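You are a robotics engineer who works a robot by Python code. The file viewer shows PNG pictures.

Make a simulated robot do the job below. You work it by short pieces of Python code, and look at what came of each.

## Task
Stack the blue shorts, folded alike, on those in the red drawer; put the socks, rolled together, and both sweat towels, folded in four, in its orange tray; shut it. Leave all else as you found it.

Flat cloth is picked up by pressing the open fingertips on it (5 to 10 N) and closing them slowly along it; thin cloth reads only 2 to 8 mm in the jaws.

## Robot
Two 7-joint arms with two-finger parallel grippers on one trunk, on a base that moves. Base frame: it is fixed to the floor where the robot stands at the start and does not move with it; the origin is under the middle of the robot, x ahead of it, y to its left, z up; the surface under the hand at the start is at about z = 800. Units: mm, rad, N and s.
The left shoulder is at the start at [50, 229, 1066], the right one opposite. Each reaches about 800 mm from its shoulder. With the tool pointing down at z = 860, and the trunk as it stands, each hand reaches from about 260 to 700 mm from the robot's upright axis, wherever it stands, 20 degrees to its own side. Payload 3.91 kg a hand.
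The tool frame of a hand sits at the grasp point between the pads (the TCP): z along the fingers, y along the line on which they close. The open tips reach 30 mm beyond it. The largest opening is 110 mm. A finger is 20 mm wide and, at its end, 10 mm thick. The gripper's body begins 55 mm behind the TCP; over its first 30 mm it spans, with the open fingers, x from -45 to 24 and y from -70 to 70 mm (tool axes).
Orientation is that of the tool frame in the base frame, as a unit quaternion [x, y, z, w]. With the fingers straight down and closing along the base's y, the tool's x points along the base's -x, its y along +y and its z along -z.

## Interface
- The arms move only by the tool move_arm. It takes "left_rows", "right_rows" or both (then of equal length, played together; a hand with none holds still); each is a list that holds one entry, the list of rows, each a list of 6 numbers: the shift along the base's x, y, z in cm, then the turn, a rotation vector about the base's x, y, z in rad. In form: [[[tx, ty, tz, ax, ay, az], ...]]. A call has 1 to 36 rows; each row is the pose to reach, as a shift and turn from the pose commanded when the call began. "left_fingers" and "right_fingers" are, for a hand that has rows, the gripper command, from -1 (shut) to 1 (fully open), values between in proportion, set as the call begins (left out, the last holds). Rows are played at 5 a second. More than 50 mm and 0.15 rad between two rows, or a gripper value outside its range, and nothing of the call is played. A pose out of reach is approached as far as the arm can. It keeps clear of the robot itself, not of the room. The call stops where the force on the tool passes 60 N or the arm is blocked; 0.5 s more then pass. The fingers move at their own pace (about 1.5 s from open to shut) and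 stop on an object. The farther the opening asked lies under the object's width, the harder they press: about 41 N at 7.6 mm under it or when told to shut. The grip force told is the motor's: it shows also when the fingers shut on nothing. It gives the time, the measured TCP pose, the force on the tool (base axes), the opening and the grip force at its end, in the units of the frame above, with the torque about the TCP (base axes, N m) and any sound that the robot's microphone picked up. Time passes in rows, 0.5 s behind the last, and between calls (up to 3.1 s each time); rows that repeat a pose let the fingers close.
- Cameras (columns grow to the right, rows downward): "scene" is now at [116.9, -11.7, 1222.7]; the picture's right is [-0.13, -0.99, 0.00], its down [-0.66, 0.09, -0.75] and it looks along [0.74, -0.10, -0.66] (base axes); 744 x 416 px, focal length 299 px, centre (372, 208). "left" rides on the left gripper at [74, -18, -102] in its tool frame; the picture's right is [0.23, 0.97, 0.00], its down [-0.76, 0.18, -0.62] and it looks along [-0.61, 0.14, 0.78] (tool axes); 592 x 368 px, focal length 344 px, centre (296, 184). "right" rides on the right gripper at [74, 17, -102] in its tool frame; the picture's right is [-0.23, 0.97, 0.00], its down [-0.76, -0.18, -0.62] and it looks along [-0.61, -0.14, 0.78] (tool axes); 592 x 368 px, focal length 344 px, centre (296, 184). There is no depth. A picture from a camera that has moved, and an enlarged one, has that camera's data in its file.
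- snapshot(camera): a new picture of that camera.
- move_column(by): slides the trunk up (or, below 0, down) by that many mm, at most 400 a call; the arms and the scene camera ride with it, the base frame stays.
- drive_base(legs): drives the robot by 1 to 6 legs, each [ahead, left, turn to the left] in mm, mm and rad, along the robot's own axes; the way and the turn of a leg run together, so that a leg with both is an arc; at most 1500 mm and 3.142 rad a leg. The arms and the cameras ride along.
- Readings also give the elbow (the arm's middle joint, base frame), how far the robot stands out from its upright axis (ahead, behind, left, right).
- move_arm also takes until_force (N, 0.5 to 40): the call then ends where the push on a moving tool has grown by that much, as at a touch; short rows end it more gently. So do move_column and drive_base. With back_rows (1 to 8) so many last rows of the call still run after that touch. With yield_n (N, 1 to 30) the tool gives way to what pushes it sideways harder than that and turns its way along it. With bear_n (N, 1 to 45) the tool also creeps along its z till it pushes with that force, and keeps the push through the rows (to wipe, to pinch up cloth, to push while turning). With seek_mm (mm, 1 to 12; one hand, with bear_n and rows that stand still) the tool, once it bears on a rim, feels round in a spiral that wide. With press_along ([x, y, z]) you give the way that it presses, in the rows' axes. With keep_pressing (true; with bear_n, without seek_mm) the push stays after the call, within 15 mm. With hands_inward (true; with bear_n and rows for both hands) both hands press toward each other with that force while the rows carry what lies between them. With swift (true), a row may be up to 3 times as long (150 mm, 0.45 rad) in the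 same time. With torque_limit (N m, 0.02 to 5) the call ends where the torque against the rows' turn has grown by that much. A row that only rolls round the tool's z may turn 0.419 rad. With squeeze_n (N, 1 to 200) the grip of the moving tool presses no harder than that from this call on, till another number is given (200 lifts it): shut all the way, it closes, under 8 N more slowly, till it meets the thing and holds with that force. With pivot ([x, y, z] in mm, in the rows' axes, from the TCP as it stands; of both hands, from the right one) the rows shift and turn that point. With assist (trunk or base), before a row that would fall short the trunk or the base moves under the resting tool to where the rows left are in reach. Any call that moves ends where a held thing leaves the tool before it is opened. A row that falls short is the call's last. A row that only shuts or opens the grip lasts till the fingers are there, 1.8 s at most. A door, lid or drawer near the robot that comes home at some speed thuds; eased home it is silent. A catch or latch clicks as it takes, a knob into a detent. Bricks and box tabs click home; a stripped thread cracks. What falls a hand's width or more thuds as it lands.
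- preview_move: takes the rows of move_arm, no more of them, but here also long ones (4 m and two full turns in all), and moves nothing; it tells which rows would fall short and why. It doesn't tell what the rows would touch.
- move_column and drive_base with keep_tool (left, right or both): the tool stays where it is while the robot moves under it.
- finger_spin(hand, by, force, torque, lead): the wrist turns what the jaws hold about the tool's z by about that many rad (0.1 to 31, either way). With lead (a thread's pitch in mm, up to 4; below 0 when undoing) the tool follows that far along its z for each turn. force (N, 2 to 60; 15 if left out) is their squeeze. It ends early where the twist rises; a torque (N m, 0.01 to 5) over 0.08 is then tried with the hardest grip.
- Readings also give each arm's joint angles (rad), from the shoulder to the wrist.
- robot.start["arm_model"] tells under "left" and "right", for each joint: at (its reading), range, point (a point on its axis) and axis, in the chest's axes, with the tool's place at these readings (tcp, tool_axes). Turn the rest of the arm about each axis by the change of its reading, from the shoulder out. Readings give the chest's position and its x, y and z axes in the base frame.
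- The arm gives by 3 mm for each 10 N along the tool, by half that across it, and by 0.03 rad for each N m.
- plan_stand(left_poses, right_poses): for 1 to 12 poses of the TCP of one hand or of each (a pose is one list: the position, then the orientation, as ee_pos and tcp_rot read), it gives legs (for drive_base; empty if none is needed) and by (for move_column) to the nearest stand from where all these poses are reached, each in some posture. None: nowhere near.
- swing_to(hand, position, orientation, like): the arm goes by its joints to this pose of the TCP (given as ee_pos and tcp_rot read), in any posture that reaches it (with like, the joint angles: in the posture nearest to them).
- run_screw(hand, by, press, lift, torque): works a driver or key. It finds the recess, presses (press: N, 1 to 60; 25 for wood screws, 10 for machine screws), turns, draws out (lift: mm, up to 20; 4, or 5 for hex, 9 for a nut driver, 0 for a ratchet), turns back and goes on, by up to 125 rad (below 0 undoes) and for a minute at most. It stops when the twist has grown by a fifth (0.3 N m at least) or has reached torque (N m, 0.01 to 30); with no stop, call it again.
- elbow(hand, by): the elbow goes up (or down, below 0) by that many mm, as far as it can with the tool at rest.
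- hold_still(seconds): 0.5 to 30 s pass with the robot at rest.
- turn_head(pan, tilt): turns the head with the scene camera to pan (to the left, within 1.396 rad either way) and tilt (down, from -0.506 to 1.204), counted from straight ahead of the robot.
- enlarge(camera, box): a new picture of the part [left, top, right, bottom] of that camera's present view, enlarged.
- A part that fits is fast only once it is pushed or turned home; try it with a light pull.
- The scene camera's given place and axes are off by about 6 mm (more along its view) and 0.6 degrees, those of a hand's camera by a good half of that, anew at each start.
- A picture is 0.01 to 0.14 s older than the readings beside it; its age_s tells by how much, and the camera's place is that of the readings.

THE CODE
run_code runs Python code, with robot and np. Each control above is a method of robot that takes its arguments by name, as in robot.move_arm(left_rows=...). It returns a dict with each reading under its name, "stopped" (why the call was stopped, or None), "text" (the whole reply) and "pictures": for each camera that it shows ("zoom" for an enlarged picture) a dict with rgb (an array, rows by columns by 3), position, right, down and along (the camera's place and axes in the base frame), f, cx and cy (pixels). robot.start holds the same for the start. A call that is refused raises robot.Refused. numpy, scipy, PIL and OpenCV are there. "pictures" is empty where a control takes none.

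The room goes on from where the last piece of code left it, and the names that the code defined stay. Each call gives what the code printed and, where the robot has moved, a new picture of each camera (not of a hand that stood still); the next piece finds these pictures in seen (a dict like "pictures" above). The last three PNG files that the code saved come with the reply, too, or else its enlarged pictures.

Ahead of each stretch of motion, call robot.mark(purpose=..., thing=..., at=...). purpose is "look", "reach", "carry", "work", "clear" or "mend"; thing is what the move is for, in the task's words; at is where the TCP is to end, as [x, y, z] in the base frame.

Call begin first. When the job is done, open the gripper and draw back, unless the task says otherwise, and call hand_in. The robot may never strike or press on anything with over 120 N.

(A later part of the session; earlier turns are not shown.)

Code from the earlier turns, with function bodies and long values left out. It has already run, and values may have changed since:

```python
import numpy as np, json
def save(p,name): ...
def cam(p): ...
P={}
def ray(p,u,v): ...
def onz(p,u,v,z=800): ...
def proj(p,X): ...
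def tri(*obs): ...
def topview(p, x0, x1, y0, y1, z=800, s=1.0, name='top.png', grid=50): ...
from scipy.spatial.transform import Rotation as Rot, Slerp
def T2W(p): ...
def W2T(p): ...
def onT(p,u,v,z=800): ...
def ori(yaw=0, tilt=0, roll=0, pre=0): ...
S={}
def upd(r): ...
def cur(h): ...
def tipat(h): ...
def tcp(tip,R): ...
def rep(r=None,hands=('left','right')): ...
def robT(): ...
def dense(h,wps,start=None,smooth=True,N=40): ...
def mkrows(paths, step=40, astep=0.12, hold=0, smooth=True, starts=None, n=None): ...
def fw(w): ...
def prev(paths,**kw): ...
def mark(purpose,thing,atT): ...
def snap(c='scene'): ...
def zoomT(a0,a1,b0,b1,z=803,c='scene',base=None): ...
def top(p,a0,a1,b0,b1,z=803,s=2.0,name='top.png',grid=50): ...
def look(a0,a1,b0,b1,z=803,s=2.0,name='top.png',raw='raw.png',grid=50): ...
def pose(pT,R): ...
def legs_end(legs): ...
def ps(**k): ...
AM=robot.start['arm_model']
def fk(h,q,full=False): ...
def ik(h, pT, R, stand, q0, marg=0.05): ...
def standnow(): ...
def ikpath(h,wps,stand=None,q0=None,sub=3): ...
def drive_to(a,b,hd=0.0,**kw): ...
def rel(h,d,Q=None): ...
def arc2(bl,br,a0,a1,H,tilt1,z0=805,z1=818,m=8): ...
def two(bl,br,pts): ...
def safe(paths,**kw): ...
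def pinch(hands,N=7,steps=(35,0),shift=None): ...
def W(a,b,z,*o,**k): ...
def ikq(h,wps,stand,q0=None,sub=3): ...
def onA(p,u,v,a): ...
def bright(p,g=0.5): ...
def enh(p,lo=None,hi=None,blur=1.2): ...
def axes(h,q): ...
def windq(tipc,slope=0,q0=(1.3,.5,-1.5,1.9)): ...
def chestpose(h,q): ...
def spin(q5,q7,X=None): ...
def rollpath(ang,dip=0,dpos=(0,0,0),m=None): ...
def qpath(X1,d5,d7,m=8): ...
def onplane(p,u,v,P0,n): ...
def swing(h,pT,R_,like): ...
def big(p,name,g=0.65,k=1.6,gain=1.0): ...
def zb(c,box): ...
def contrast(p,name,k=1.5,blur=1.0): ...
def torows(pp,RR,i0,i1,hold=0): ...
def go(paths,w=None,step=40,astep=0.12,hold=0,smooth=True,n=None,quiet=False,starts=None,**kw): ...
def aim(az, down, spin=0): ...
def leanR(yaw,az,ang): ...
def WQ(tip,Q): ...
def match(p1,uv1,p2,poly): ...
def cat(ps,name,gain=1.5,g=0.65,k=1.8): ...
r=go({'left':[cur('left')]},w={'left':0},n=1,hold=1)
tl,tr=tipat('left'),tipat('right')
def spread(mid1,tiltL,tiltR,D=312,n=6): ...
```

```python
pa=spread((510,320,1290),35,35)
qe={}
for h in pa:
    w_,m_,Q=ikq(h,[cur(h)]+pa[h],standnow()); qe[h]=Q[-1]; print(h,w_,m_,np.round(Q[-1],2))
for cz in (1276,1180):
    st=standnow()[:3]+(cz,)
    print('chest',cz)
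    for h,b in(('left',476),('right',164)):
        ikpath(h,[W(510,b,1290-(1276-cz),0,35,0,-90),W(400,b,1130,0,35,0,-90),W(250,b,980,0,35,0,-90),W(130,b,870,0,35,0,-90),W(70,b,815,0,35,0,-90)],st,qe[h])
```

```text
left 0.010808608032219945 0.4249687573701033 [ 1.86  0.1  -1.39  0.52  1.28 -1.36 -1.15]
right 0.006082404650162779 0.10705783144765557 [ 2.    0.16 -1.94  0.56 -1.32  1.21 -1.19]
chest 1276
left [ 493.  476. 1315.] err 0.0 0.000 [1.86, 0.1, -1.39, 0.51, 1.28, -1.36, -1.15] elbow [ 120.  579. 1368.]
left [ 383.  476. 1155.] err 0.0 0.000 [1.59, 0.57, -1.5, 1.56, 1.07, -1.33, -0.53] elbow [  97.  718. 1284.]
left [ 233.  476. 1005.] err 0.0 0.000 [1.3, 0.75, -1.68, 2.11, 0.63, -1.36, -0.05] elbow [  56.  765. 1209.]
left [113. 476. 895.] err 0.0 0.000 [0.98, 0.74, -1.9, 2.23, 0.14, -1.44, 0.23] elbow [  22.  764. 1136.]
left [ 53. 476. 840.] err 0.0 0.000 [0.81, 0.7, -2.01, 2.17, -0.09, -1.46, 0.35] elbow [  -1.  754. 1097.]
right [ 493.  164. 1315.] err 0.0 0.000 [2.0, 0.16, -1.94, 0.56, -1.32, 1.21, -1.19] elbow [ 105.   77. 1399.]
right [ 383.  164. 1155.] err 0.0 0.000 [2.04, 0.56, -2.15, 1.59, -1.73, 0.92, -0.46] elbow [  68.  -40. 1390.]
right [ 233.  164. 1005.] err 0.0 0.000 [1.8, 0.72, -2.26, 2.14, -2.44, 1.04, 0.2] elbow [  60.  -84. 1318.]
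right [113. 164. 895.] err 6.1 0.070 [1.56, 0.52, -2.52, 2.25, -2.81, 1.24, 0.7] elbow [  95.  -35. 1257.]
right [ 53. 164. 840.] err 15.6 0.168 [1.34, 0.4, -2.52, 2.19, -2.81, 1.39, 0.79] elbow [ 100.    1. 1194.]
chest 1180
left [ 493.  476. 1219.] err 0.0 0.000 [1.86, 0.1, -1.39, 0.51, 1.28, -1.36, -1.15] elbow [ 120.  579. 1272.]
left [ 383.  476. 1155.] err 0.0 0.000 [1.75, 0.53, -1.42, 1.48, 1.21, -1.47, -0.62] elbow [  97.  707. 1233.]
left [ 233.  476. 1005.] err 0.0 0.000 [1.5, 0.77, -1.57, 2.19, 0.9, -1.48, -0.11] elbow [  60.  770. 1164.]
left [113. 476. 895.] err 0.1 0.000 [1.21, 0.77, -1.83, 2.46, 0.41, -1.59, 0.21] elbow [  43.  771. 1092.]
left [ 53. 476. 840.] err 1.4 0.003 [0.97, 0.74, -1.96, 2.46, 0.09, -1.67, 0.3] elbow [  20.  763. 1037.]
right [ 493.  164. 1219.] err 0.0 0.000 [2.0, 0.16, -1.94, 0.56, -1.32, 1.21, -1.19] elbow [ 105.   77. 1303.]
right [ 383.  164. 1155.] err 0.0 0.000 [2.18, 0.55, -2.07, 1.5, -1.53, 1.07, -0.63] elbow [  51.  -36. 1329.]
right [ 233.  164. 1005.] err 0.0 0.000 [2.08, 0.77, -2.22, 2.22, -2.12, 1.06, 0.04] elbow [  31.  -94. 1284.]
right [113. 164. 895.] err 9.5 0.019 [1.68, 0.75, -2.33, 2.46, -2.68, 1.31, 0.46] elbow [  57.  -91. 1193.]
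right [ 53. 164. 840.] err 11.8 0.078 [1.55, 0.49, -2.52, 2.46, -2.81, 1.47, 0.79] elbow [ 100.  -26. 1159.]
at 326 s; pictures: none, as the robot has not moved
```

```python
st=standnow()
for bc in (280,240):
    pa=spread((490,bc,1290),35,35); print('bc',bc)
    for h in pa:
        w_,m_,Q=ikq(h,[cur(h)]+pa[h],st); qe[h]=Q[-1]; print(h,round(w_,2),round(m_,2),np.round(Q[-1],2))
    bl,br=bc+156,bc-156
    ikpath('left',[W(490,bl,1290,0,35,0,-90),W(400,bl,1130,0,35,0,-90),W(250,bl,980,0,40,0,-90),W(130,bl,870,0,40,0,-90),W(70,bl,815,0,40,0,-90)],st,qe['left'])
    ikpath('right',[W(490,br,1290,0,35,0,-90),W(400,br,1130,0,30,0,-90),W(250,br,980,0,25,0,-90),W(130,br,870,0,20,0,-90),W(70,br,820,0,20,0,-90),
        WQ((80,br+60,900),leanR(-50,0,15)),WQ((85,bc,950),leanR(0,0,15)),WQ((80,bl-70,900),leanR(50,0,20)),WQ((75,bl,825),leanR(90,0,30))],st,qe['right'])
```

```text
bc 280
left 0.01 0.42 [ 1.86  0.1  -1.39  0.67  1.25 -1.41 -1.  ]
right 0.0 0.11 [ 2.07  0.34 -1.97  0.81 -1.33  1.18 -1.13]
left [ 473.  436. 1315.] err 0.0 0.000 [1.86, 0.1, -1.39, 0.67, 1.25, -1.41, -1.0] elbow [ 121.  579. 1367.]
left [ 383.  436. 1155.] err 0.0 0.000 [1.6, 0.46, -1.5, 1.52, 1.05, -1.36, -0.47] elbow [ 111.  688. 1286.]
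left [ 231.  436. 1003.] err 0.0 0.000 [1.29, 0.61, -1.72, 2.1, 0.51, -1.43, 0.06] elbow [  78.  731. 1199.]
left [111. 436. 893.] err 0.0 0.000 [0.98, 0.57, -1.96, 2.18, 0.06, -1.55, 0.33] elbow [  46.  720. 1120.]
left [ 51. 436. 838.] err 0.0 0.000 [0.82, 0.52, -2.08, 2.1, -0.13, -1.59, 0.45] elbow [  21.  706. 1079.]
right [ 473.  124. 1315.] err 0.0 0.000 [2.07, 0.34, -1.97, 0.81, -1.33, 1.18, -1.13] elbow [  87.   23. 1411.]
right [ 385.  124. 1156.] err 0.0 0.000 [2.04, 0.62, -2.14, 1.52, -1.58, 0.96, -0.67] elbow [  59.  -57. 1385.]
right [ 237.  124. 1007.] err 0.0 0.000 [1.89, 0.82, -2.3, 2.06, -2.11, 0.92, -0.12] elbow [  37. -105. 1332.]
right [120. 124. 898.] err 0.0 0.000 [1.55, 0.86, -2.38, 2.22, -2.57, 0.99, 0.22] elbow [  34. -115. 1258.]
right [ 60. 124. 848.] err 1.6 0.020 [1.11, 0.96, -2.13, 2.23, -2.81, 1.12, 0.17] elbow [ -12. -134. 1182.]
right [ 72. 184. 929.] err 0.0 0.000 [1.45, 0.75, -2.16, 2.36, -2.42, 1.25, -0.42] elbow [  56.  -88. 1235.]
right [ 77. 280. 979.] err 0.0 0.000 [1.65, 0.34, -2.09, 2.29, -2.1, 1.26, -1.07] elbow [ 119.   24. 1291.]
right [ 70. 366. 928.] err 0.0 0.000 [1.63, -0.1, -2.22, 2.03, -2.14, 1.19, -1.68] elbow [ 129.  156. 1282.]
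right [ 60. 436. 851.] err 0.0 0.000 [1.32, -0.35, -2.31, 1.66, -2.35, 1.32, -2.32] elbow [  96.  231. 1192.]
bc 240
left 0.01 0.37 [ 1.86 -0.04 -1.38  0.52  1.23 -1.4  -1.01]
right 0.0 0.11 [ 2.07  0.41 -1.98  0.81 -1.32  1.17 -1.21]
left [ 473.  396. 1315.] err 0.0 0.000 [1.86, -0.04, -1.38, 0.52, 1.23, -1.4, -1.01] elbow [ 118.  537. 1369.]
left [ 383.  396. 1155.] err 0.0 0.000 [1.6, 0.35, -1.5, 1.45, 1.04, -1.38, -0.43] elbow [ 122.  655. 1285.]
left [ 231.  396. 1003.] err 0.0 0.000 [1.3, 0.48, -1.73, 2.03, 0.53, -1.48, 0.11] elbow [  98.  693. 1198.]
left [111. 396. 893.] err 0.0 0.000 [1.02, 0.41, -1.98, 2.11, 0.14, -1.61, 0.38] elbow [  68.  676. 1116.]
left [ 51. 396. 838.] err 0.0 0.000 [0.86, 0.35, -2.1, 2.03, -0.04, -1.65, 0.5] elbow [  41.  660. 1074.]
right [ 473.   84. 1315.] err 0.0 0.000 [2.07, 0.41, -1.98, 0.81, -1.32, 1.17, -1.21] elbow [  81.    3. 1408.]
right [ 385.   84. 1156.] err 0.0 0.000 [2.04, 0.71, -2.15, 1.51, -1.57, 0.96, -0.76] elbow [  44.  -80. 1378.]
right [ 237.   84. 1007.] err 0.0 0.000 [1.9, 0.95, -2.31, 2.05, -2.1, 0.9, -0.25] elbow [   8. -133. 1325.]
right [120.  84. 898.] err 0.0 0.000 [1.57, 1.02, -2.39, 2.22, -2.58, 0.93, 0.08] elbow [  -5. -146. 1261.]
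right [ 60.  84. 848.] err 1.1 0.014 [0.35, 1.16, -1.27, 2.23, -2.81, 1.1, -0.28] elbow [-125. -165. 1145.]
right [ 72. 144. 929.] err 0.0 0.000 [0.67, 1.02, -1.33, 2.39, -2.53, 1.47, -0.93] elbow [ -65. -142. 1137.]
right [ 77. 240. 979.] err 0.0 0.000 [0.96, 0.64, -1.47, 2.36, -2.37, 1.73, -1.53] elbow [  36.  -59. 1129.]
right [ 70. 326. 928.] err 0.0 0.000 [1.08, 0.3, -1.8, 2.14, -2.49, 1.64, -2.12] elbow [  86.   37. 1130.]
right [ 60. 396. 851.] err 0.0 0.000 [1.09, -0.06, -2.12, 1.8, -2.64, 1.53, -2.54] elbow [  90.  145. 1123.]
at 326 s; pictures: none, as the robot has not moved
```

```python
pa=spread((490,250,1295),35,35,D=306)
mark('carry','blue shorts',tuple(pa['left'][-1][0]))
r=safe(pa,step=28,astep=0.10)
p=snap('scene'); P['spread']=p; big(p,'a.png',0.7,1.6)
```

```text
18 rows: every row is in reach
t 330.6 stopped: None []
  left tcp [ 472.96  403.56 1319.5 ] tip [ 490.16  403.34 1294.93] z [0.57, -0.01, -0.82] y [0.82, 0.0, 0.57] F [ 0.35 -0.75 -1.  ] w 3.0 g 41.0 q [1.881, -0.049, -1.405, 0.471, 1.278, -1.381, -1.045]
  right tcp [ 472.31   97.18 1320.  ] tip [ 489.59   97.14 1295.47] z [0.58, -0.0, -0.82] y [0.82, 0.0, 0.58] F [ 0.4   0.58 -1.  ] w 4.0 g 6.4 q [2.066, 0.379, -1.967, 0.775, -1.323, 1.187, -1.204]
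at 331 s; pictures: scene, right, left, a.png
```

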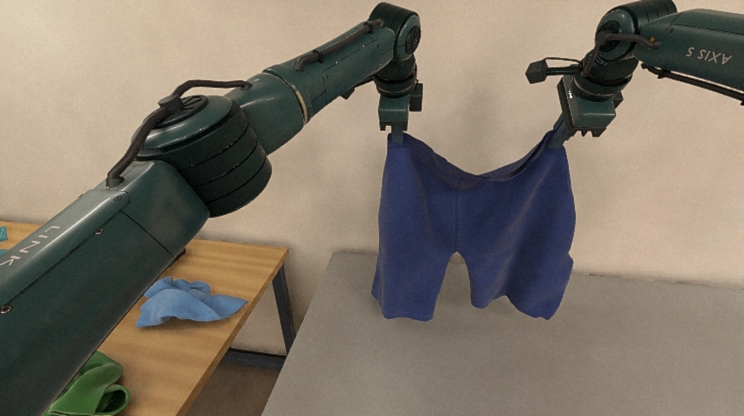

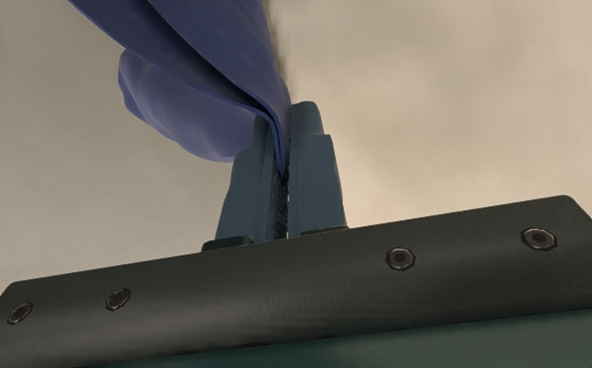

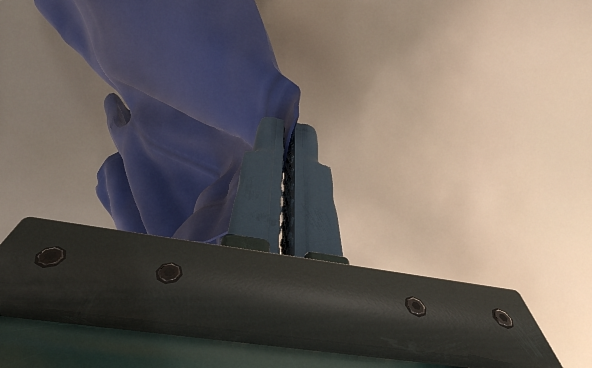

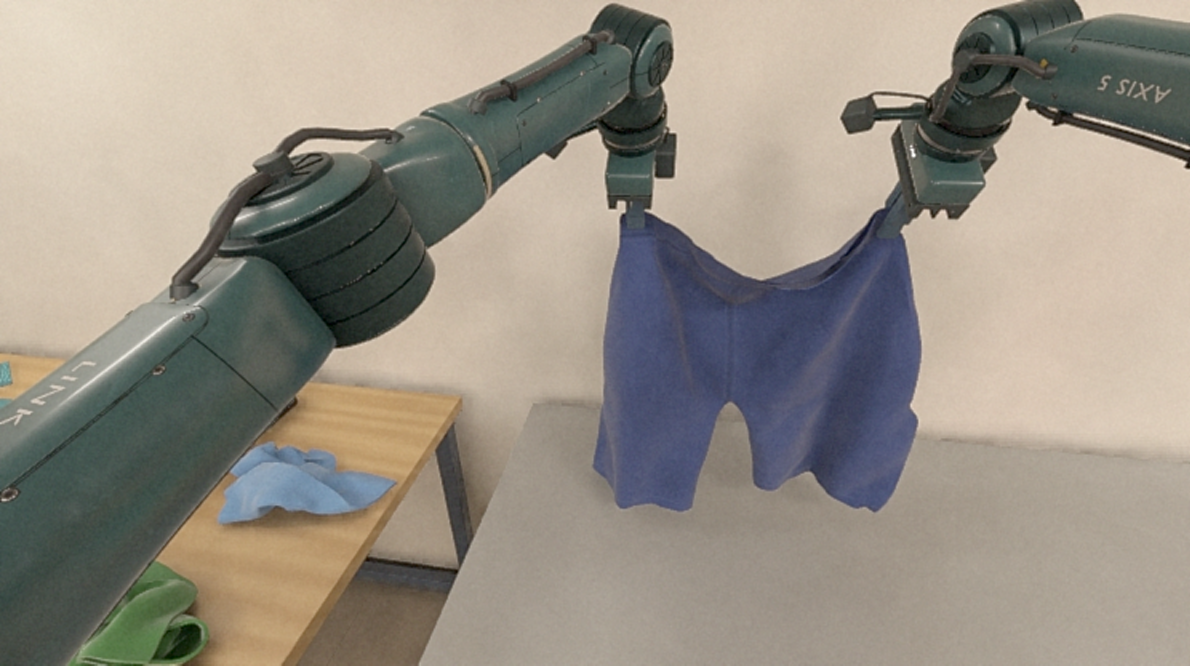

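```python
z=zb('scene',[350,90,610,340]); P['spreadz']=z; big(z,'a.png',0.6,1.5); print(z['rgb'].shape)
p=P['spread']
for n,(u,v) in dict(L=(388,133),band1=(425,147),band2=(450,170),mid=(477,179),midlow=(460,190),band3=(520,160),R=(555,130),crotch=(457,252),hemL1=(372,292),hemL2=(386,317),hemL3=(432,320),hemR1=(473,305),hemR2=(549,319)).items():
    print(n,np.round(onA(p,u,v,490)))
```

```text
(416, 744, 3)
L [ 490.  412. 1298.]
band1 [ 490.  337. 1273.]
band2 [ 490.  282. 1227.]
mid [ 490.  226. 1210.]
midlow [ 490.  256. 1183.]
band3 [ 490.  151. 1255.]
R [ 490.  104. 1316.]
crotch [ 490.  241. 1022.]
hemL1 [490. 445. 865.]
hemL2 [490. 405. 776.]
hemL3 [490. 277. 785.]
hemR1 [490. 178. 858.]
hemR2 [490. -13. 838.]
at 334 s; pictures: a.png
```

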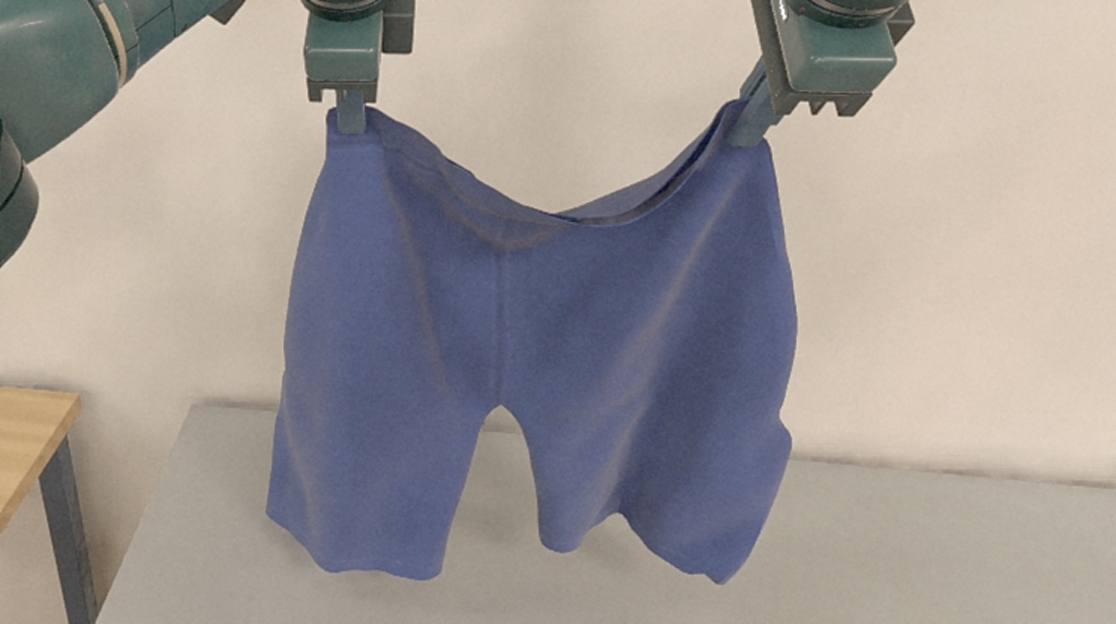

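```python
bc=250;D=352
pa={'left':[W(535,bc+D/2,1305,0,48,0,-90)],'right':[W(535,bc-D/2,1305,0,48,0,-90)]}
for h in pa: ikpath(h,[cur(h)]+pa[h])
mark('carry','blue shorts',tuple(pa['left'][-1][0]))
r=safe(pa,step=14,astep=0.06)
z=zb('scene',[350,90,630,340]); P['spreadz2']=z; big(z,'a.png',0.6,1.5)
```

```text
left [ 473.  404. 1320.] err 0.0 0.000 [1.88, -0.01, -1.41, 0.54, 1.28, -1.39, -1.01] elbow [ 118.  544. 1373.]
left [ 513.  426. 1325.] err 0.0 0.000 [1.84, 0.06, -1.45, 0.62, 1.16, -1.17, -0.96] elbow [ 122.  568. 1362.]
right [ 472.   97. 1320.] err 0.0 0.000 [2.07, 0.39, -1.97, 0.8, -1.33, 1.18, -1.19] elbow [  82.   10. 1411.]
right [ 513.   74. 1325.] err 0.0 0.000 [2.03, 0.42, -1.98, 0.79, -1.42, 0.93, -1.18] elbow [  85.    1. 1398.]
4 rows: every row is in reach
t 336.0 stopped: None []
  left tcp [ 512.31  426.29 1324.5 ] tip [ 534.49  426.29 1304.3 ] z [0.74, 0.0, -0.67] y [0.67, -0.0, 0.74] F [ 0.38 -1.46 -0.8 ] w 3.0 g 40.9 q [1.841, 0.035, -1.435, 0.567, 1.157, -1.162, -0.991]
  right tcp [ 513.57   74.46 1324.6 ] tip [ 535.85   74.36 1304.51] z [0.74, -0.0, -0.67] y [0.67, -0.0, 0.74] F [ 0.46  0.8  -1.1 ] w 4.0 g 6.9 q [2.019, 0.405, -1.967, 0.752, -1.417, 0.935, -1.203]
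at 336 s; pictures: scene, right, left, a.png
```

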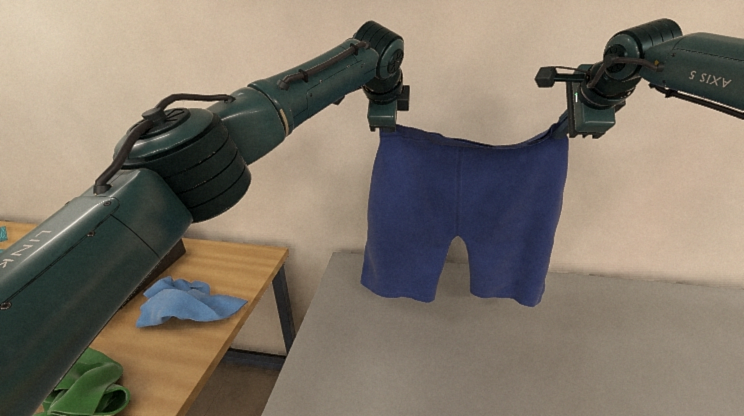

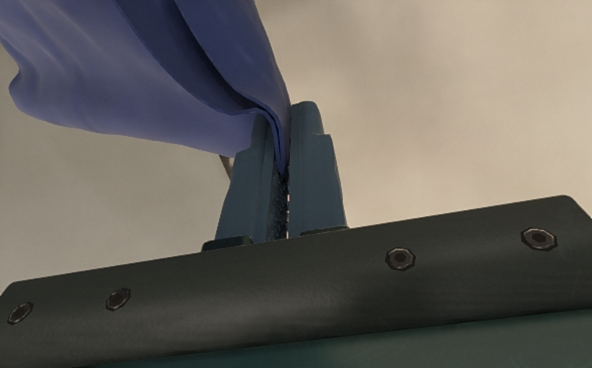

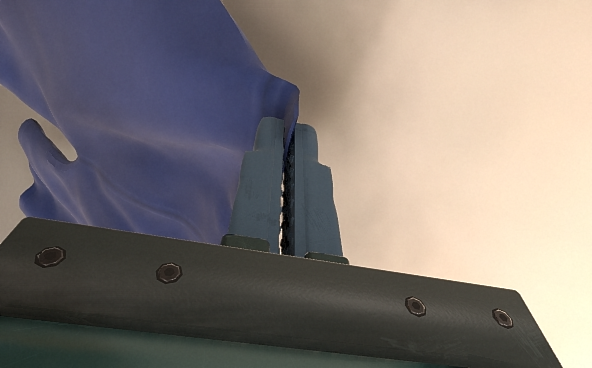

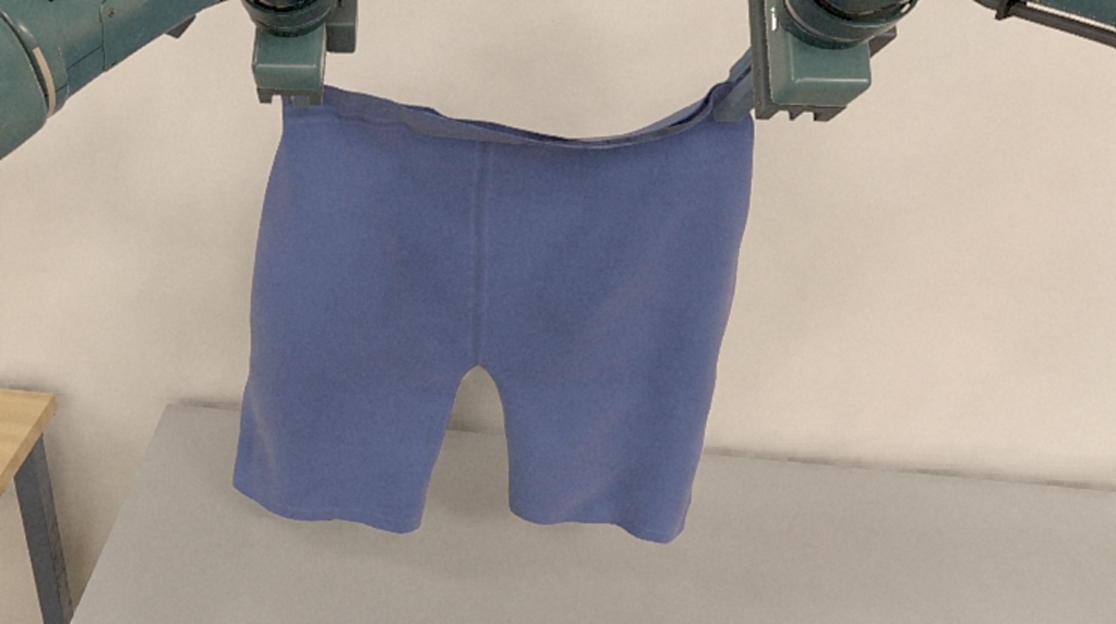

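```python
z=P['spreadz2']
for a_ in (535,550):
  for n,(u,v) in dict(L=(285,100),mid=(580,143),R=(750,115),crotch=(478,366),hemL1=(234,486),hemL2=(415,532),hemR1=(512,512),hemR2=(675,541)).items():
    print(n,np.round(onA(z,u/1.5,v/1.5,a_)),end='; ')
  print()
print(np.round(onT(z,420/1.5,575/1.5,801)))
bl,br=250+180,250-180
pa={'left':[W(515,bl,1255,0,46,0,-90),W(400,bl,1140,0,42,0,-90),W(250,bl,992,0,40,0,-90),W(130,bl,878,0,42,0,-90),W(62,bl,820,0,45,0,-90)],
    'right':[W(515,br,1255,0,44,0,-90),W(400,br,1140,0,36,0,-90),W(250,br,992,0,28,0,-90),W(130,br,878,0,22,0,-90),W(66,br,820,0,20,0,-90)]}
for h in pa: ikpath(h,[cur(h)]+pa[h])
r=prev(pa,step=30)
```

```text
L [ 535.  432. 1292.]; mid [ 535.  183. 1266.]; R [ 535.   59. 1294.]; crotch [ 535.  236. 1036.]; hemL1 [535. 486. 844.]; hemL2 [535. 275. 803.]; hemR1 [535. 174. 849.]; hemR2 [535.   1. 832.]; 
L [ 550.  434. 1289.]; mid [ 550.  179. 1261.]; R [ 550.   52. 1290.]; crotch [ 550.  233. 1027.]; hemL1 [550. 489. 830.]; hemL2 [550. 273. 788.]; hemR1 [550. 170. 835.]; hemR2 [550.  -8. 818.]; 
[476. 271. 801.]
left [ 512.  426. 1324.] err 0.0 0.000 [1.84, 0.06, -1.44, 0.62, 1.15, -1.18, -0.97] elbow [ 122.  567. 1362.]
left [ 493.  430. 1276.] err 0.0 0.000 [1.77, 0.2, -1.48, 0.9, 1.1, -1.19, -0.8] elbow [ 125.  609. 1339.]
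left [ 380.  430. 1162.] err 0.0 0.000 [1.63, 0.48, -1.57, 1.61, 0.95, -1.31, -0.35] elbow [ 108.  693. 1293.]
left [ 231.  430. 1015.] err 0.0 0.000 [1.36, 0.59, -1.76, 2.1, 0.56, -1.44, 0.1] elbow [  86.  725. 1216.]
left [110. 430. 900.] err 0.0 0.000 [1.04, 0.52, -2.02, 2.19, 0.06, -1.59, 0.39] elbow [  59.  708. 1128.]
left [ 41. 430. 841.] err 0.0 0.000 [0.83, 0.44, -2.18, 2.09, -0.21, -1.69, 0.54] elbow [  29.  686. 1074.]
right [ 514.   74. 1325.] err 0.0 0.000 [2.03, 0.41, -1.97, 0.78, -1.43, 0.93, -1.18] elbow [  86.    2. 1397.]
right [ 494.   70. 1277.] err 0.0 0.000 [2.02, 0.5, -2.02, 0.96, -1.46, 0.92, -1.09] elbow [  77.  -24. 1390.]
right [ 382.   70. 1164.] err 0.0 0.000 [2.08, 0.78, -2.18, 1.6, -1.7, 0.89, -0.68] elbow [  28.  -97. 1379.]
right [ 236.   70. 1018.] err 0.0 0.000 [1.93, 1.02, -2.33, 2.09, -2.16, 0.89, -0.26] elbow [ -10. -145. 1325.]
right [119.  70. 906.] err 0.0 0.000 [1.6, 1.09, -2.42, 2.24, -2.63, 0.92, 0.06] elbow [ -23. -158. 1265.]
right [ 56.  70. 848.] err 0.8 0.010 [0.02, 1.14, -0.91, 2.23, -2.81, 1.1, -0.43] elbow [-164. -164. 1134.]
23 rows: left hand would fall short: row 23 (row 23: the arm would meet the robot's body; short by 7.0 mm and 0.0 rad; no clear posture reaches the last pose from here; it does with the base -71.0 mm ahead and 71.0 to the left; it does with the tool turned by [0.052, 0.262, 0.0] rad about the base axes; with assist the robot looks for a place from which the rows are in reach)
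at 339 s; pictures: scene
```

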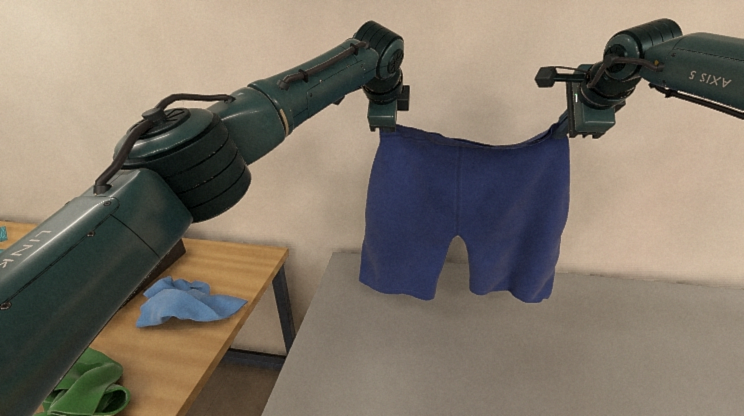

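```python
pa={'left':[W(518,bl,1258,0,46,0,-90),W(400,bl,1140,0,42,0,-90),W(250,bl,992,0,38,0,-90),W(135,bl,878,0,35,0,-90),W(70,bl,816,0,33,0,-90)],
    'right':[W(518,br,1258,0,44,0,-90),W(400,br,1140,0,36,0,-90),W(250,br,992,0,28,0,-90),W(135,br,878,0,22,0,-90),W(70,br,816,0,20,0,-90)]}
mark('carry','blue shorts',tuple(pa['left'][-1][0]))
r=safe(pa,step=30)
r=upd(robot.turn_head(pan=-0.1,tilt=0.85))
p=snap('scene'); P['flat']=p
z=look(-20,600,-80,580,803,1.3)
```

```text
23 rows: every row is in reach
t 344.6 stopped: None []
  left tcp [ 52.9  429.88 841.6 ] tip [ 69.3  430.04 816.48] z [0.55, 0.01, -0.84] y [0.84, -0.0, 0.55] F [ 1.21 -0.99  0.1 ] w 3.0 g 41.3 q [0.96, 0.464, -2.124, 2.112, 0.101, -1.534, 0.489]
  right tcp [ 59.33  69.57 845.4 ] tip [ 69.69  69.58 817.25] z [0.35, 0.0, -0.94] y [0.94, 0.0, 0.35] F [0.99 0.7  0.  ] w 4.0 g 6.6 q [1.047, 1.171, -2.07, 2.21, -2.866, 0.965, 0.031]
at 346 s; pictures: scene, right, left, raw.png, top.png
```

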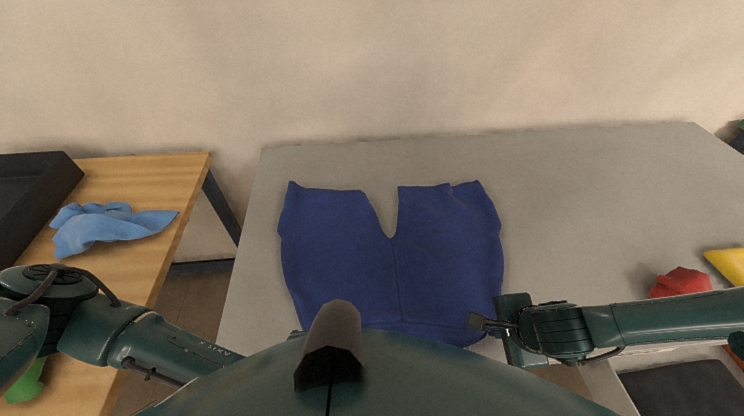

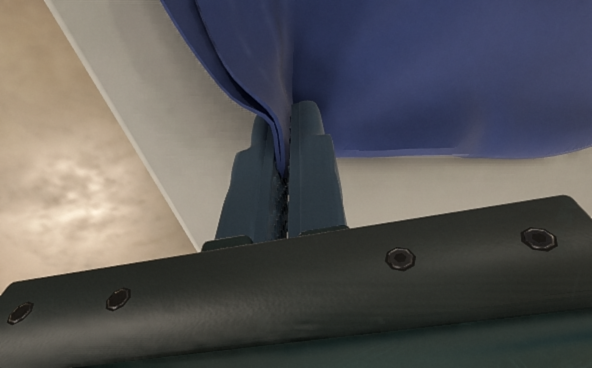

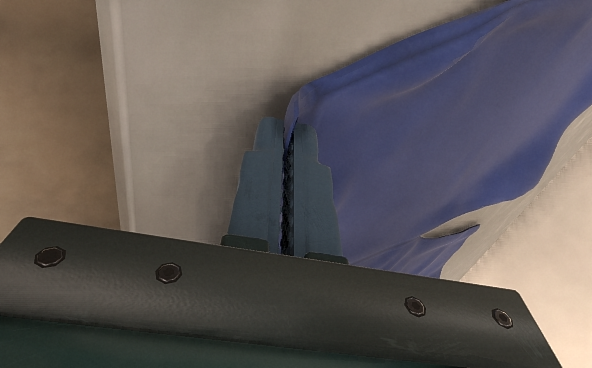

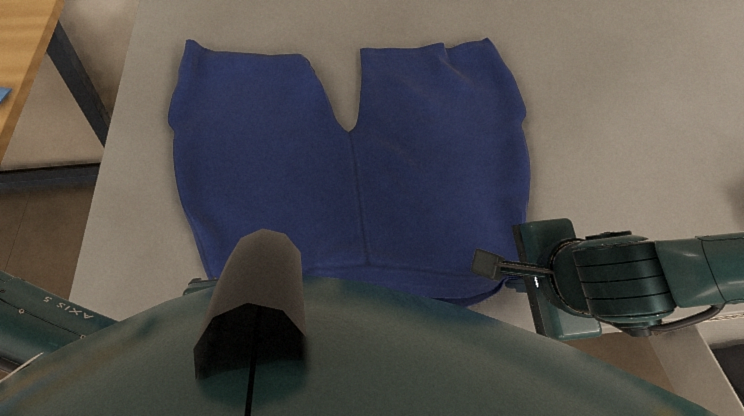

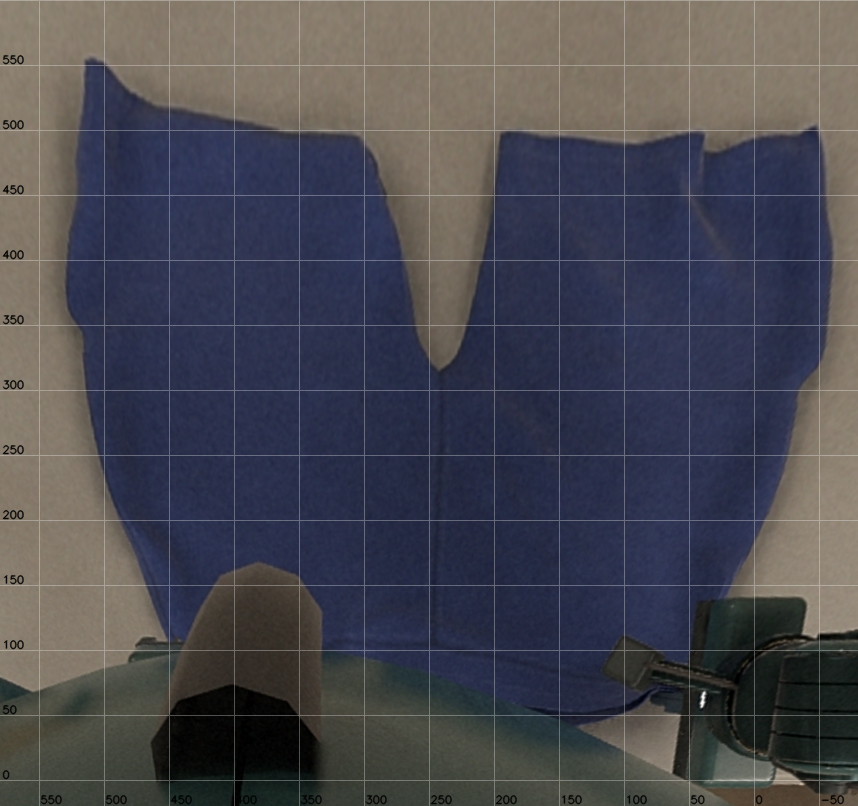

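```python
pa={'left':[W(69,431,819,0,33,0,-90),W(62,452,836,0,31,0,-90),WQ((70,500,880),leanR(-80,0,18)),WQ((85,545,915),leanR(-70,0,5))],
    'right':[W(71,73,822,0,20,0,-90),WQ((76,95,870),leanR(-72,0,17)),WQ((84,165,930),leanR(-38,0,14)),WQ((88,250,950),leanR(5,0,14))]}
for h in pa: ikpath(h,[cur(h)]+pa[h])
r=prev(pa,step=25,astep=0.12)
```

```text
left [ 53. 430. 842.] err 0.0 0.000 [0.96, 0.47, -2.13, 2.12, 0.1, -1.54, 0.49] elbow [  50.  693. 1103.]
left [ 53. 431. 844.] err 0.0 0.000 [0.96, 0.48, -2.13, 2.13, 0.09, -1.54, 0.49] elbow [  50.  696. 1105.]
left [ 47. 452. 862.] err 0.0 0.000 [1.0, 0.56, -2.14, 2.23, 0.12, -1.53, 0.47] elbow [  47.  719. 1121.]
left [ 61. 500. 909.] err 0.0 0.000 [1.17, 0.83, -2.01, 2.37, 0.52, -1.36, 0.39] elbow [  27.  785. 1182.]
left [ 82. 545. 945.] err 0.0 0.000 [1.33, 1.02, -1.89, 2.32, 1.02, -1.27, 0.19] elbow [  -3.  823. 1227.]
right [ 60.  70. 845.] err 0.6 0.008 [0.04, 1.14, -0.92, 2.21, -2.81, 1.09, -0.43] elbow [-162. -164. 1132.]
right [ 61.  73. 850.] err 0.3 0.003 [-0.0, 1.11, -0.86, 2.23, -2.81, 1.12, -0.46] elbow [-167. -160. 1125.]
right [ 67.  95. 899.] err 0.0 0.000 [0.17, 1.11, -0.9, 2.35, -2.65, 1.33, -0.76] elbow [-142. -159. 1127.]
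right [ 77. 165. 959.] err 0.0 0.000 [0.5, 0.87, -1.03, 2.42, -2.5, 1.71, -1.24] elbow [ -68. -114. 1093.]
right [ 81. 250. 979.] err 0.0 0.000 [0.77, 0.56, -1.27, 2.33, -2.44, 1.86, -1.75] elbow [  14.  -39. 1084.]
15 rows: every row is in reach
at 346 s; pictures: scene
```

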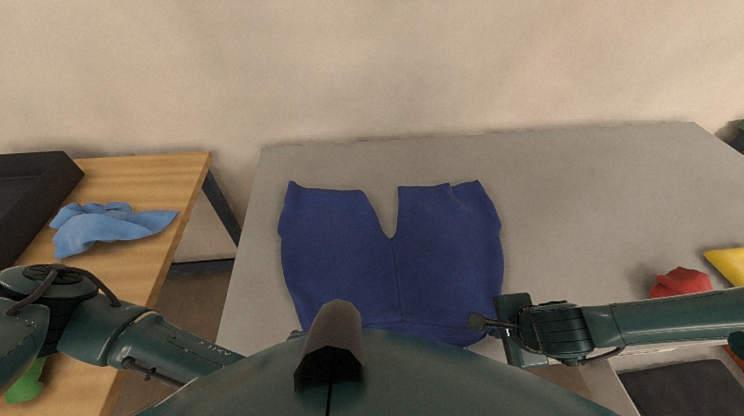

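```python
for lean in (30,20):
    pb={'left':pa['left']+[WQ((90,580,930),leanR(-70,0,5))]*2,'right':pa['right']+[WQ((80,360,900),leanR(55,0,lean*0.8)),WQ((72,428,826),leanR(90,0,lean))]}
    r=robot.preview_move(**{h+'_rows':[torows(*(lambda o:(o[0][idx],o[1][idx]))(mkrows(pb,step=40,astep=0.14)[h]),0,len(idx)-1)] for h in pb for idx in [np.arange(len(mkrows(pb,step=40,astep=0.14)[h][0]))]}) if False else prev(pb,step=40,astep=0.14)
print(S['chest position'],S['stands out'])
```

```text
23 rows: every row is in reach
23 rows: every row is in reach
[264.7, 378.4, 1275.7] [350.0, 300.0, 420.0, 580.0]
at 346 s; pictures: scene
```

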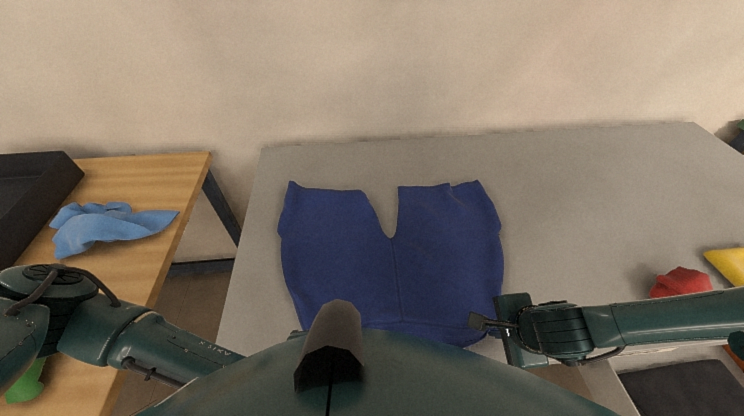

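```python
mark('work','blue shorts',tuple(pa['right'][-1][0]))
r=go({'left':[W(68,431,820,0,33,0,-90)]},w={'left':24},n=1,hold=1,quiet=True)
pa2={'left':pa['left'][1:],'right':pa['right'][1:]}
r=go(pa2,step=25,astep=0.12)
P['f1l']=snap('left');P['f1r']=snap('right')
```

```text
t 350.2 stopped: None []
  left tcp [ 83.14 544.72 945.  ] tip [ 85.85 544.76 915.12] z [0.09, 0.0, -1.0] y [0.94, 0.34, 0.09] F [ 0.66 -0.28  0.  ] w 24.0 g 0.0 q [1.332, 1.007, -1.885, 2.302, 1.023, -1.272, 0.187]
  right tcp [ 81.02 249.87 978.1 ] tip [ 88.31 249.8  949.  ] z [0.24, -0.0, -0.97] y [-0.09, 1.0, -0.02] F [ 0.74 -0.16 -0.4 ] w 4.0 g 6.8 q [1.59, 0.503, -2.053, 2.32, -2.136, 1.302, -1.29]
at 350 s; pictures: scene, right, left
```

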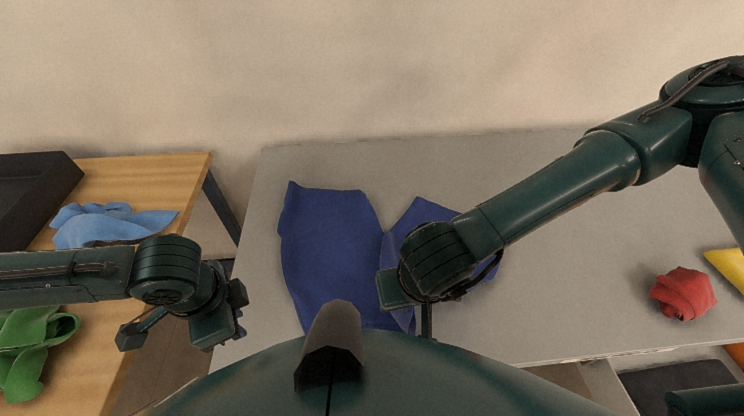

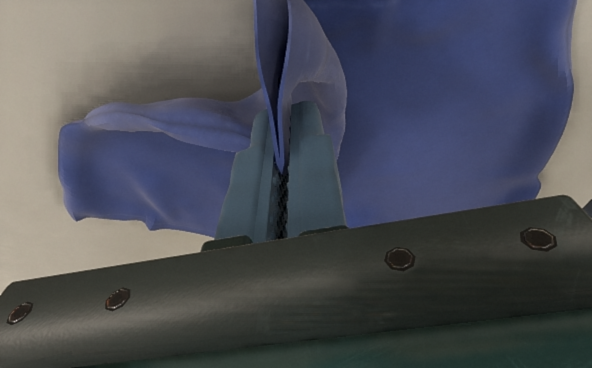

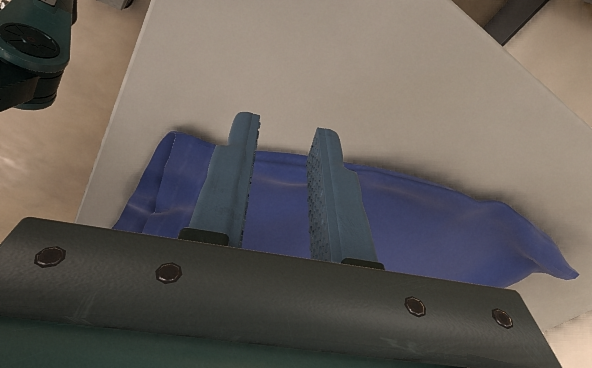

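```python
p=P['f1l']
for n,(u,v) in dict(cornerL=(172,131),band1=(140,180),band2=(113,228),seam=(280,152),hem=(578,274)).items(): print(n,np.round(onT(p,u,v,805)),np.round(onT(p,u+9,v-10,805)),np.round(onT(p,u-9,v+10,805)))
z=zb('left',[90,100,270,240]); big(z,'a.png',0.6,1.3)
z=zb('right',[200,0,380,230]); big(z,'b.png',0.6,1.3)
pr=P['f1r']
print('right tips proj',proj(pr,T2W(tipat('right'))),proj(pr,T2W(cur('right')[0])))
print('left tips proj',proj(p,T2W(tipat('left'))),proj(p,T2W(cur('left')[0])))
```

```text
cornerL [ 46. 443. 805.] [ 49. 455. 805.] [ 43. 431. 805.]
band1 [ 40. 382. 805.] [ 43. 396. 805.] [ 37. 366. 805.]
band2 [ 36. 309. 805.] [ 40. 327. 805.] [ 32. 290. 805.]
seam [130. 468. 805.] [131. 480. 805.] [129. 455. 805.]
hem [581. 494. 805.] [569. 513. 805.] [595. 474. 805.]
right tips proj [297.12 131.45] [297.23 172.39]
left tips proj [295.13 135.17] [294.99 176.73]
at 350 s; pictures: a.png, b.png
```

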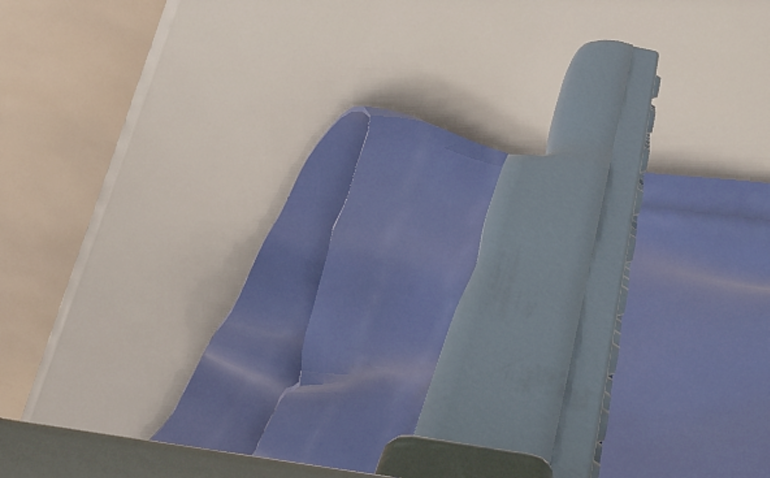

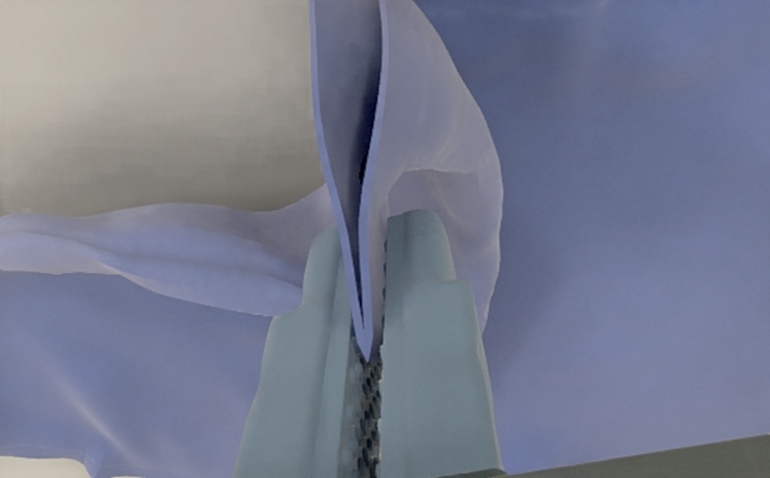

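```python
pb={'left':[WQ((88,570,925),leanR(-70,0,5)),WQ((90,590,930),leanR(-70,0,5))],'right':[WQ((82,368,900),leanR(55,0,24)),WQ((73,440,828),leanR(88,0,30))]}
pc={'left':pb['left']+[pb['left'][-1]]*2,'right':pb['right']+[WQ((42,440,828),leanR(88,0,22)),WQ((50,380,890),leanR(80,0,10))]}
r=prev(pc,step=40,astep=0.14)
mark('work','blue shorts',tuple(pb['right'][-1][0]))
r=safe(pb,step=25,astep=0.12)
P['f2l']=snap('left');P['f2r']=snap('right')
```

```text
17 rows: every row is in reach
13 rows: every row is in reach
t 353.3 stopped: None []
  left tcp [ 86.67 589.46 959.8 ] tip [ 89.35 589.45 929.92] z [0.09, -0.0, -1.0] y [0.94, 0.34, 0.08] F [ 0.66 -0.28  0.  ] w 24.0 g 0.1 q [1.377, 1.182, -1.874, 2.32, 1.086, -1.246, 0.012]
  right tcp [ 57.52 440.42 854.1 ] tip [ 72.56 440.4  828.14] z [0.5, -0.0, -0.87] y [-0.86, 0.04, -0.5] F [ 0.82 -0.56  0.1 ] w 4.0 g 6.3 q [1.246, -0.291, -2.236, 1.662, -2.417, 1.4, -2.361]
at 353 s; pictures: scene, right, left
```

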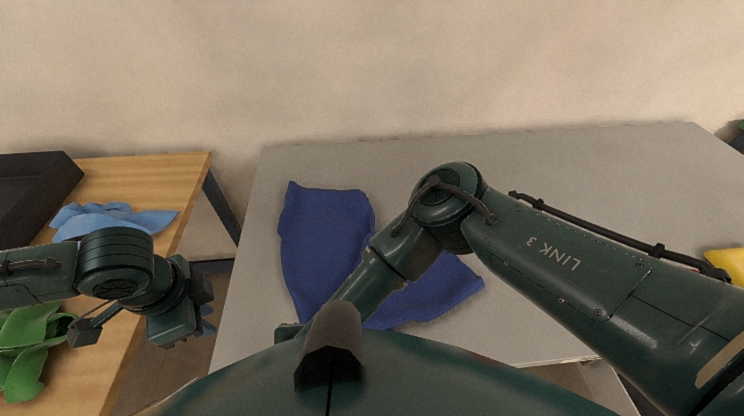

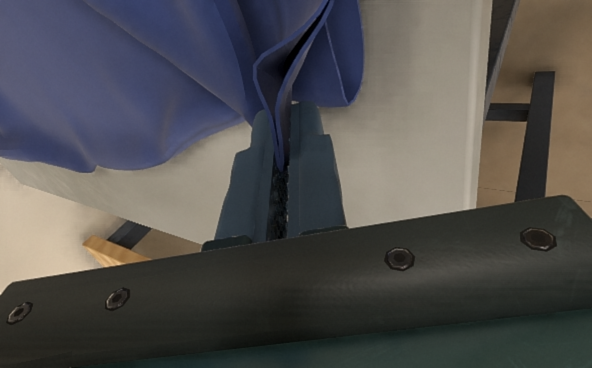

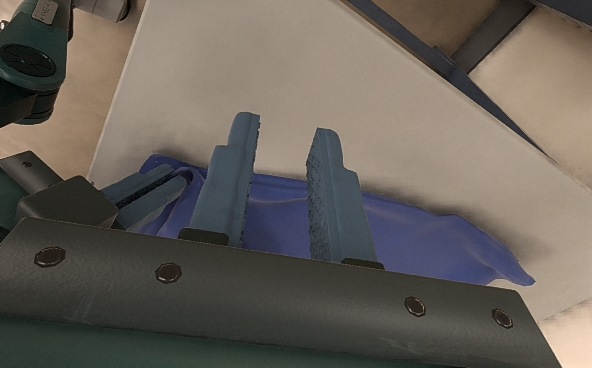

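```python
pl,pr=P['f2l'],P['f2r']
print(np.round(onT(pr,349,105,805)),np.round(onT(pl,153,154,805)))
X,e=tri((pr,349,105),(pl,153,154)); print(W2T(X),e)
z=zb('left',[70,120,250,240]); big(z,'a.png',0.6,1.3)
z=zb('right',[200,0,420,200]); big(z,'b.png',0.6,1.3)
z=zb('scene',[260,160,520,350]); big(z,'c.png',0.6,1.3)
```

```text
[ 58. 440. 805.] [ 44. 446. 805.]
[ 50.8  441.42 804.  ] [array([15.4,  2.3]), array([5.7, 5.9])]
at 353 s; pictures: a.png, b.png, c.png
```

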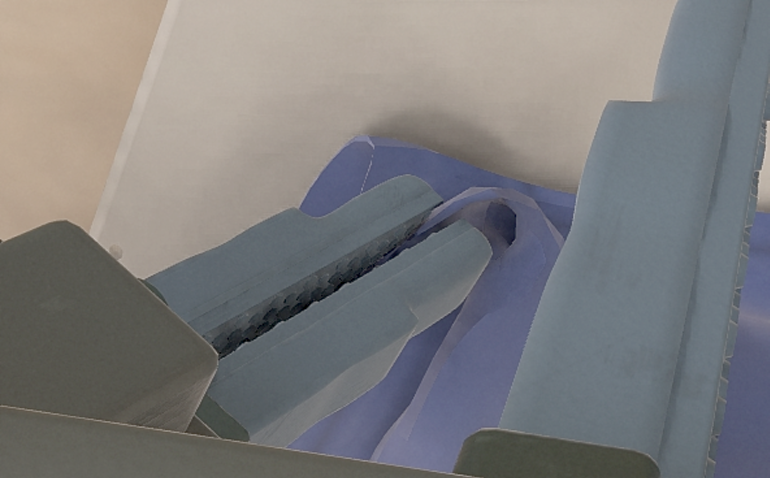

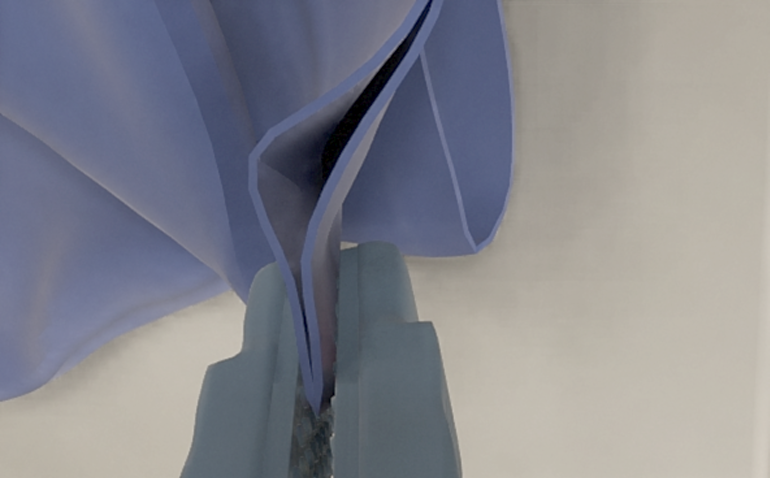

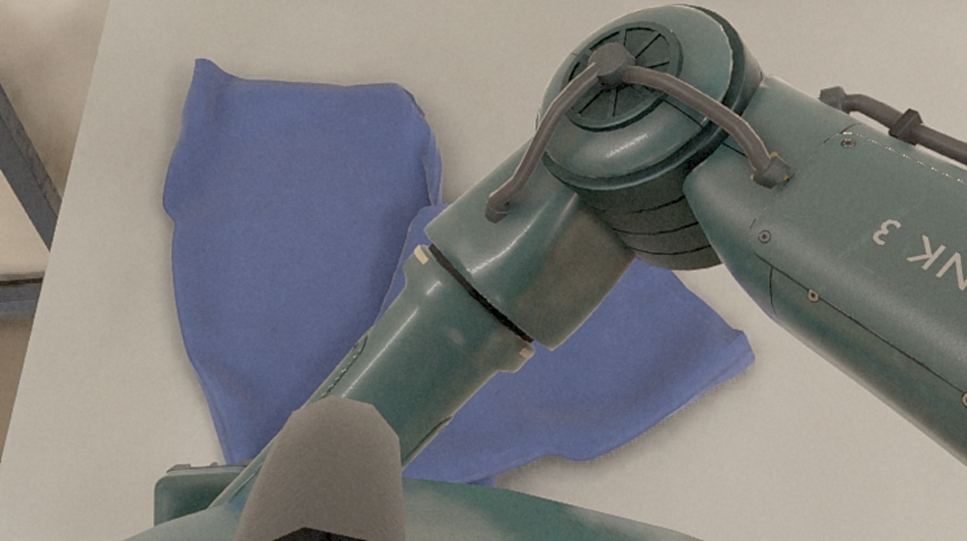

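```python
p=snap('scene')
for n,(u,v) in dict(HR=(484,283),HR2=(481,277),seam1=(430,320),seam2=(385,328),foldtop=(378,235),HL=(291,182),HLin=(366,191)).items(): print(n,np.round(onT(p,u,v,804)))
pr=P['f2r']; print(np.round(onT(pr,90,168,810)),np.round(onT(pr,250,120,810)))
pb={'right':[WQ((78,441,819),leanR(88,0,34))]}
pc={'right':pb['right']+[WQ((48,446,822),leanR(88,0,28)),WQ((50,420,880),leanR(80,0,15)),WQ((120,230,950),leanR(50,0,5)),WQ((170,60,930),leanR(20,0,0))]}
ikpath('right',[cur('right')]+pc['right'])
r=prev(pc,step=40,astep=0.14)
```

```text
HR [171.  50. 804.]
HR2 [186.  52. 804.]
seam1 [101. 190. 804.]
seam2 [ 95. 285. 804.]
foldtop [328. 272. 804.]
HL [548. 507. 804.]
HLin [487. 289. 804.]
[372. 516. 810.] [116. 447. 810.]
right [ 58. 440. 854.] err 0.0 0.000 [1.24, -0.3, -2.24, 1.66, -2.42, 1.41, -2.36] elbow [  94.  216. 1169.]
right [ 61. 441. 844.] err 0.0 0.000 [1.21, -0.33, -2.29, 1.62, -2.48, 1.43, -2.32] elbow [  88.  224. 1162.]
right [ 34. 446. 848.] err 0.0 0.000 [1.2, -0.32, -2.24, 1.66, -2.41, 1.42, -2.34] elbow [  87.  224. 1160.]
right [ 42. 420. 909.] err 0.0 0.000 [1.32, -0.12, -2.02, 1.86, -2.17, 1.39, -2.4] elbow [ 116.  164. 1192.]
right [117. 230. 980.] err 0.0 0.000 [1.51, 0.63, -1.89, 2.17, -1.91, 1.31, -2.42] elbow [  81.  -58. 1252.]
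right [170.  60. 960.] err 0.0 0.000 [1.5, 1.07, -1.91, 1.96, -1.76, 1.22, -2.57] elbow [ -14. -152. 1257.]
14 rows: every row is in reach
at 353 s; pictures: scene
```

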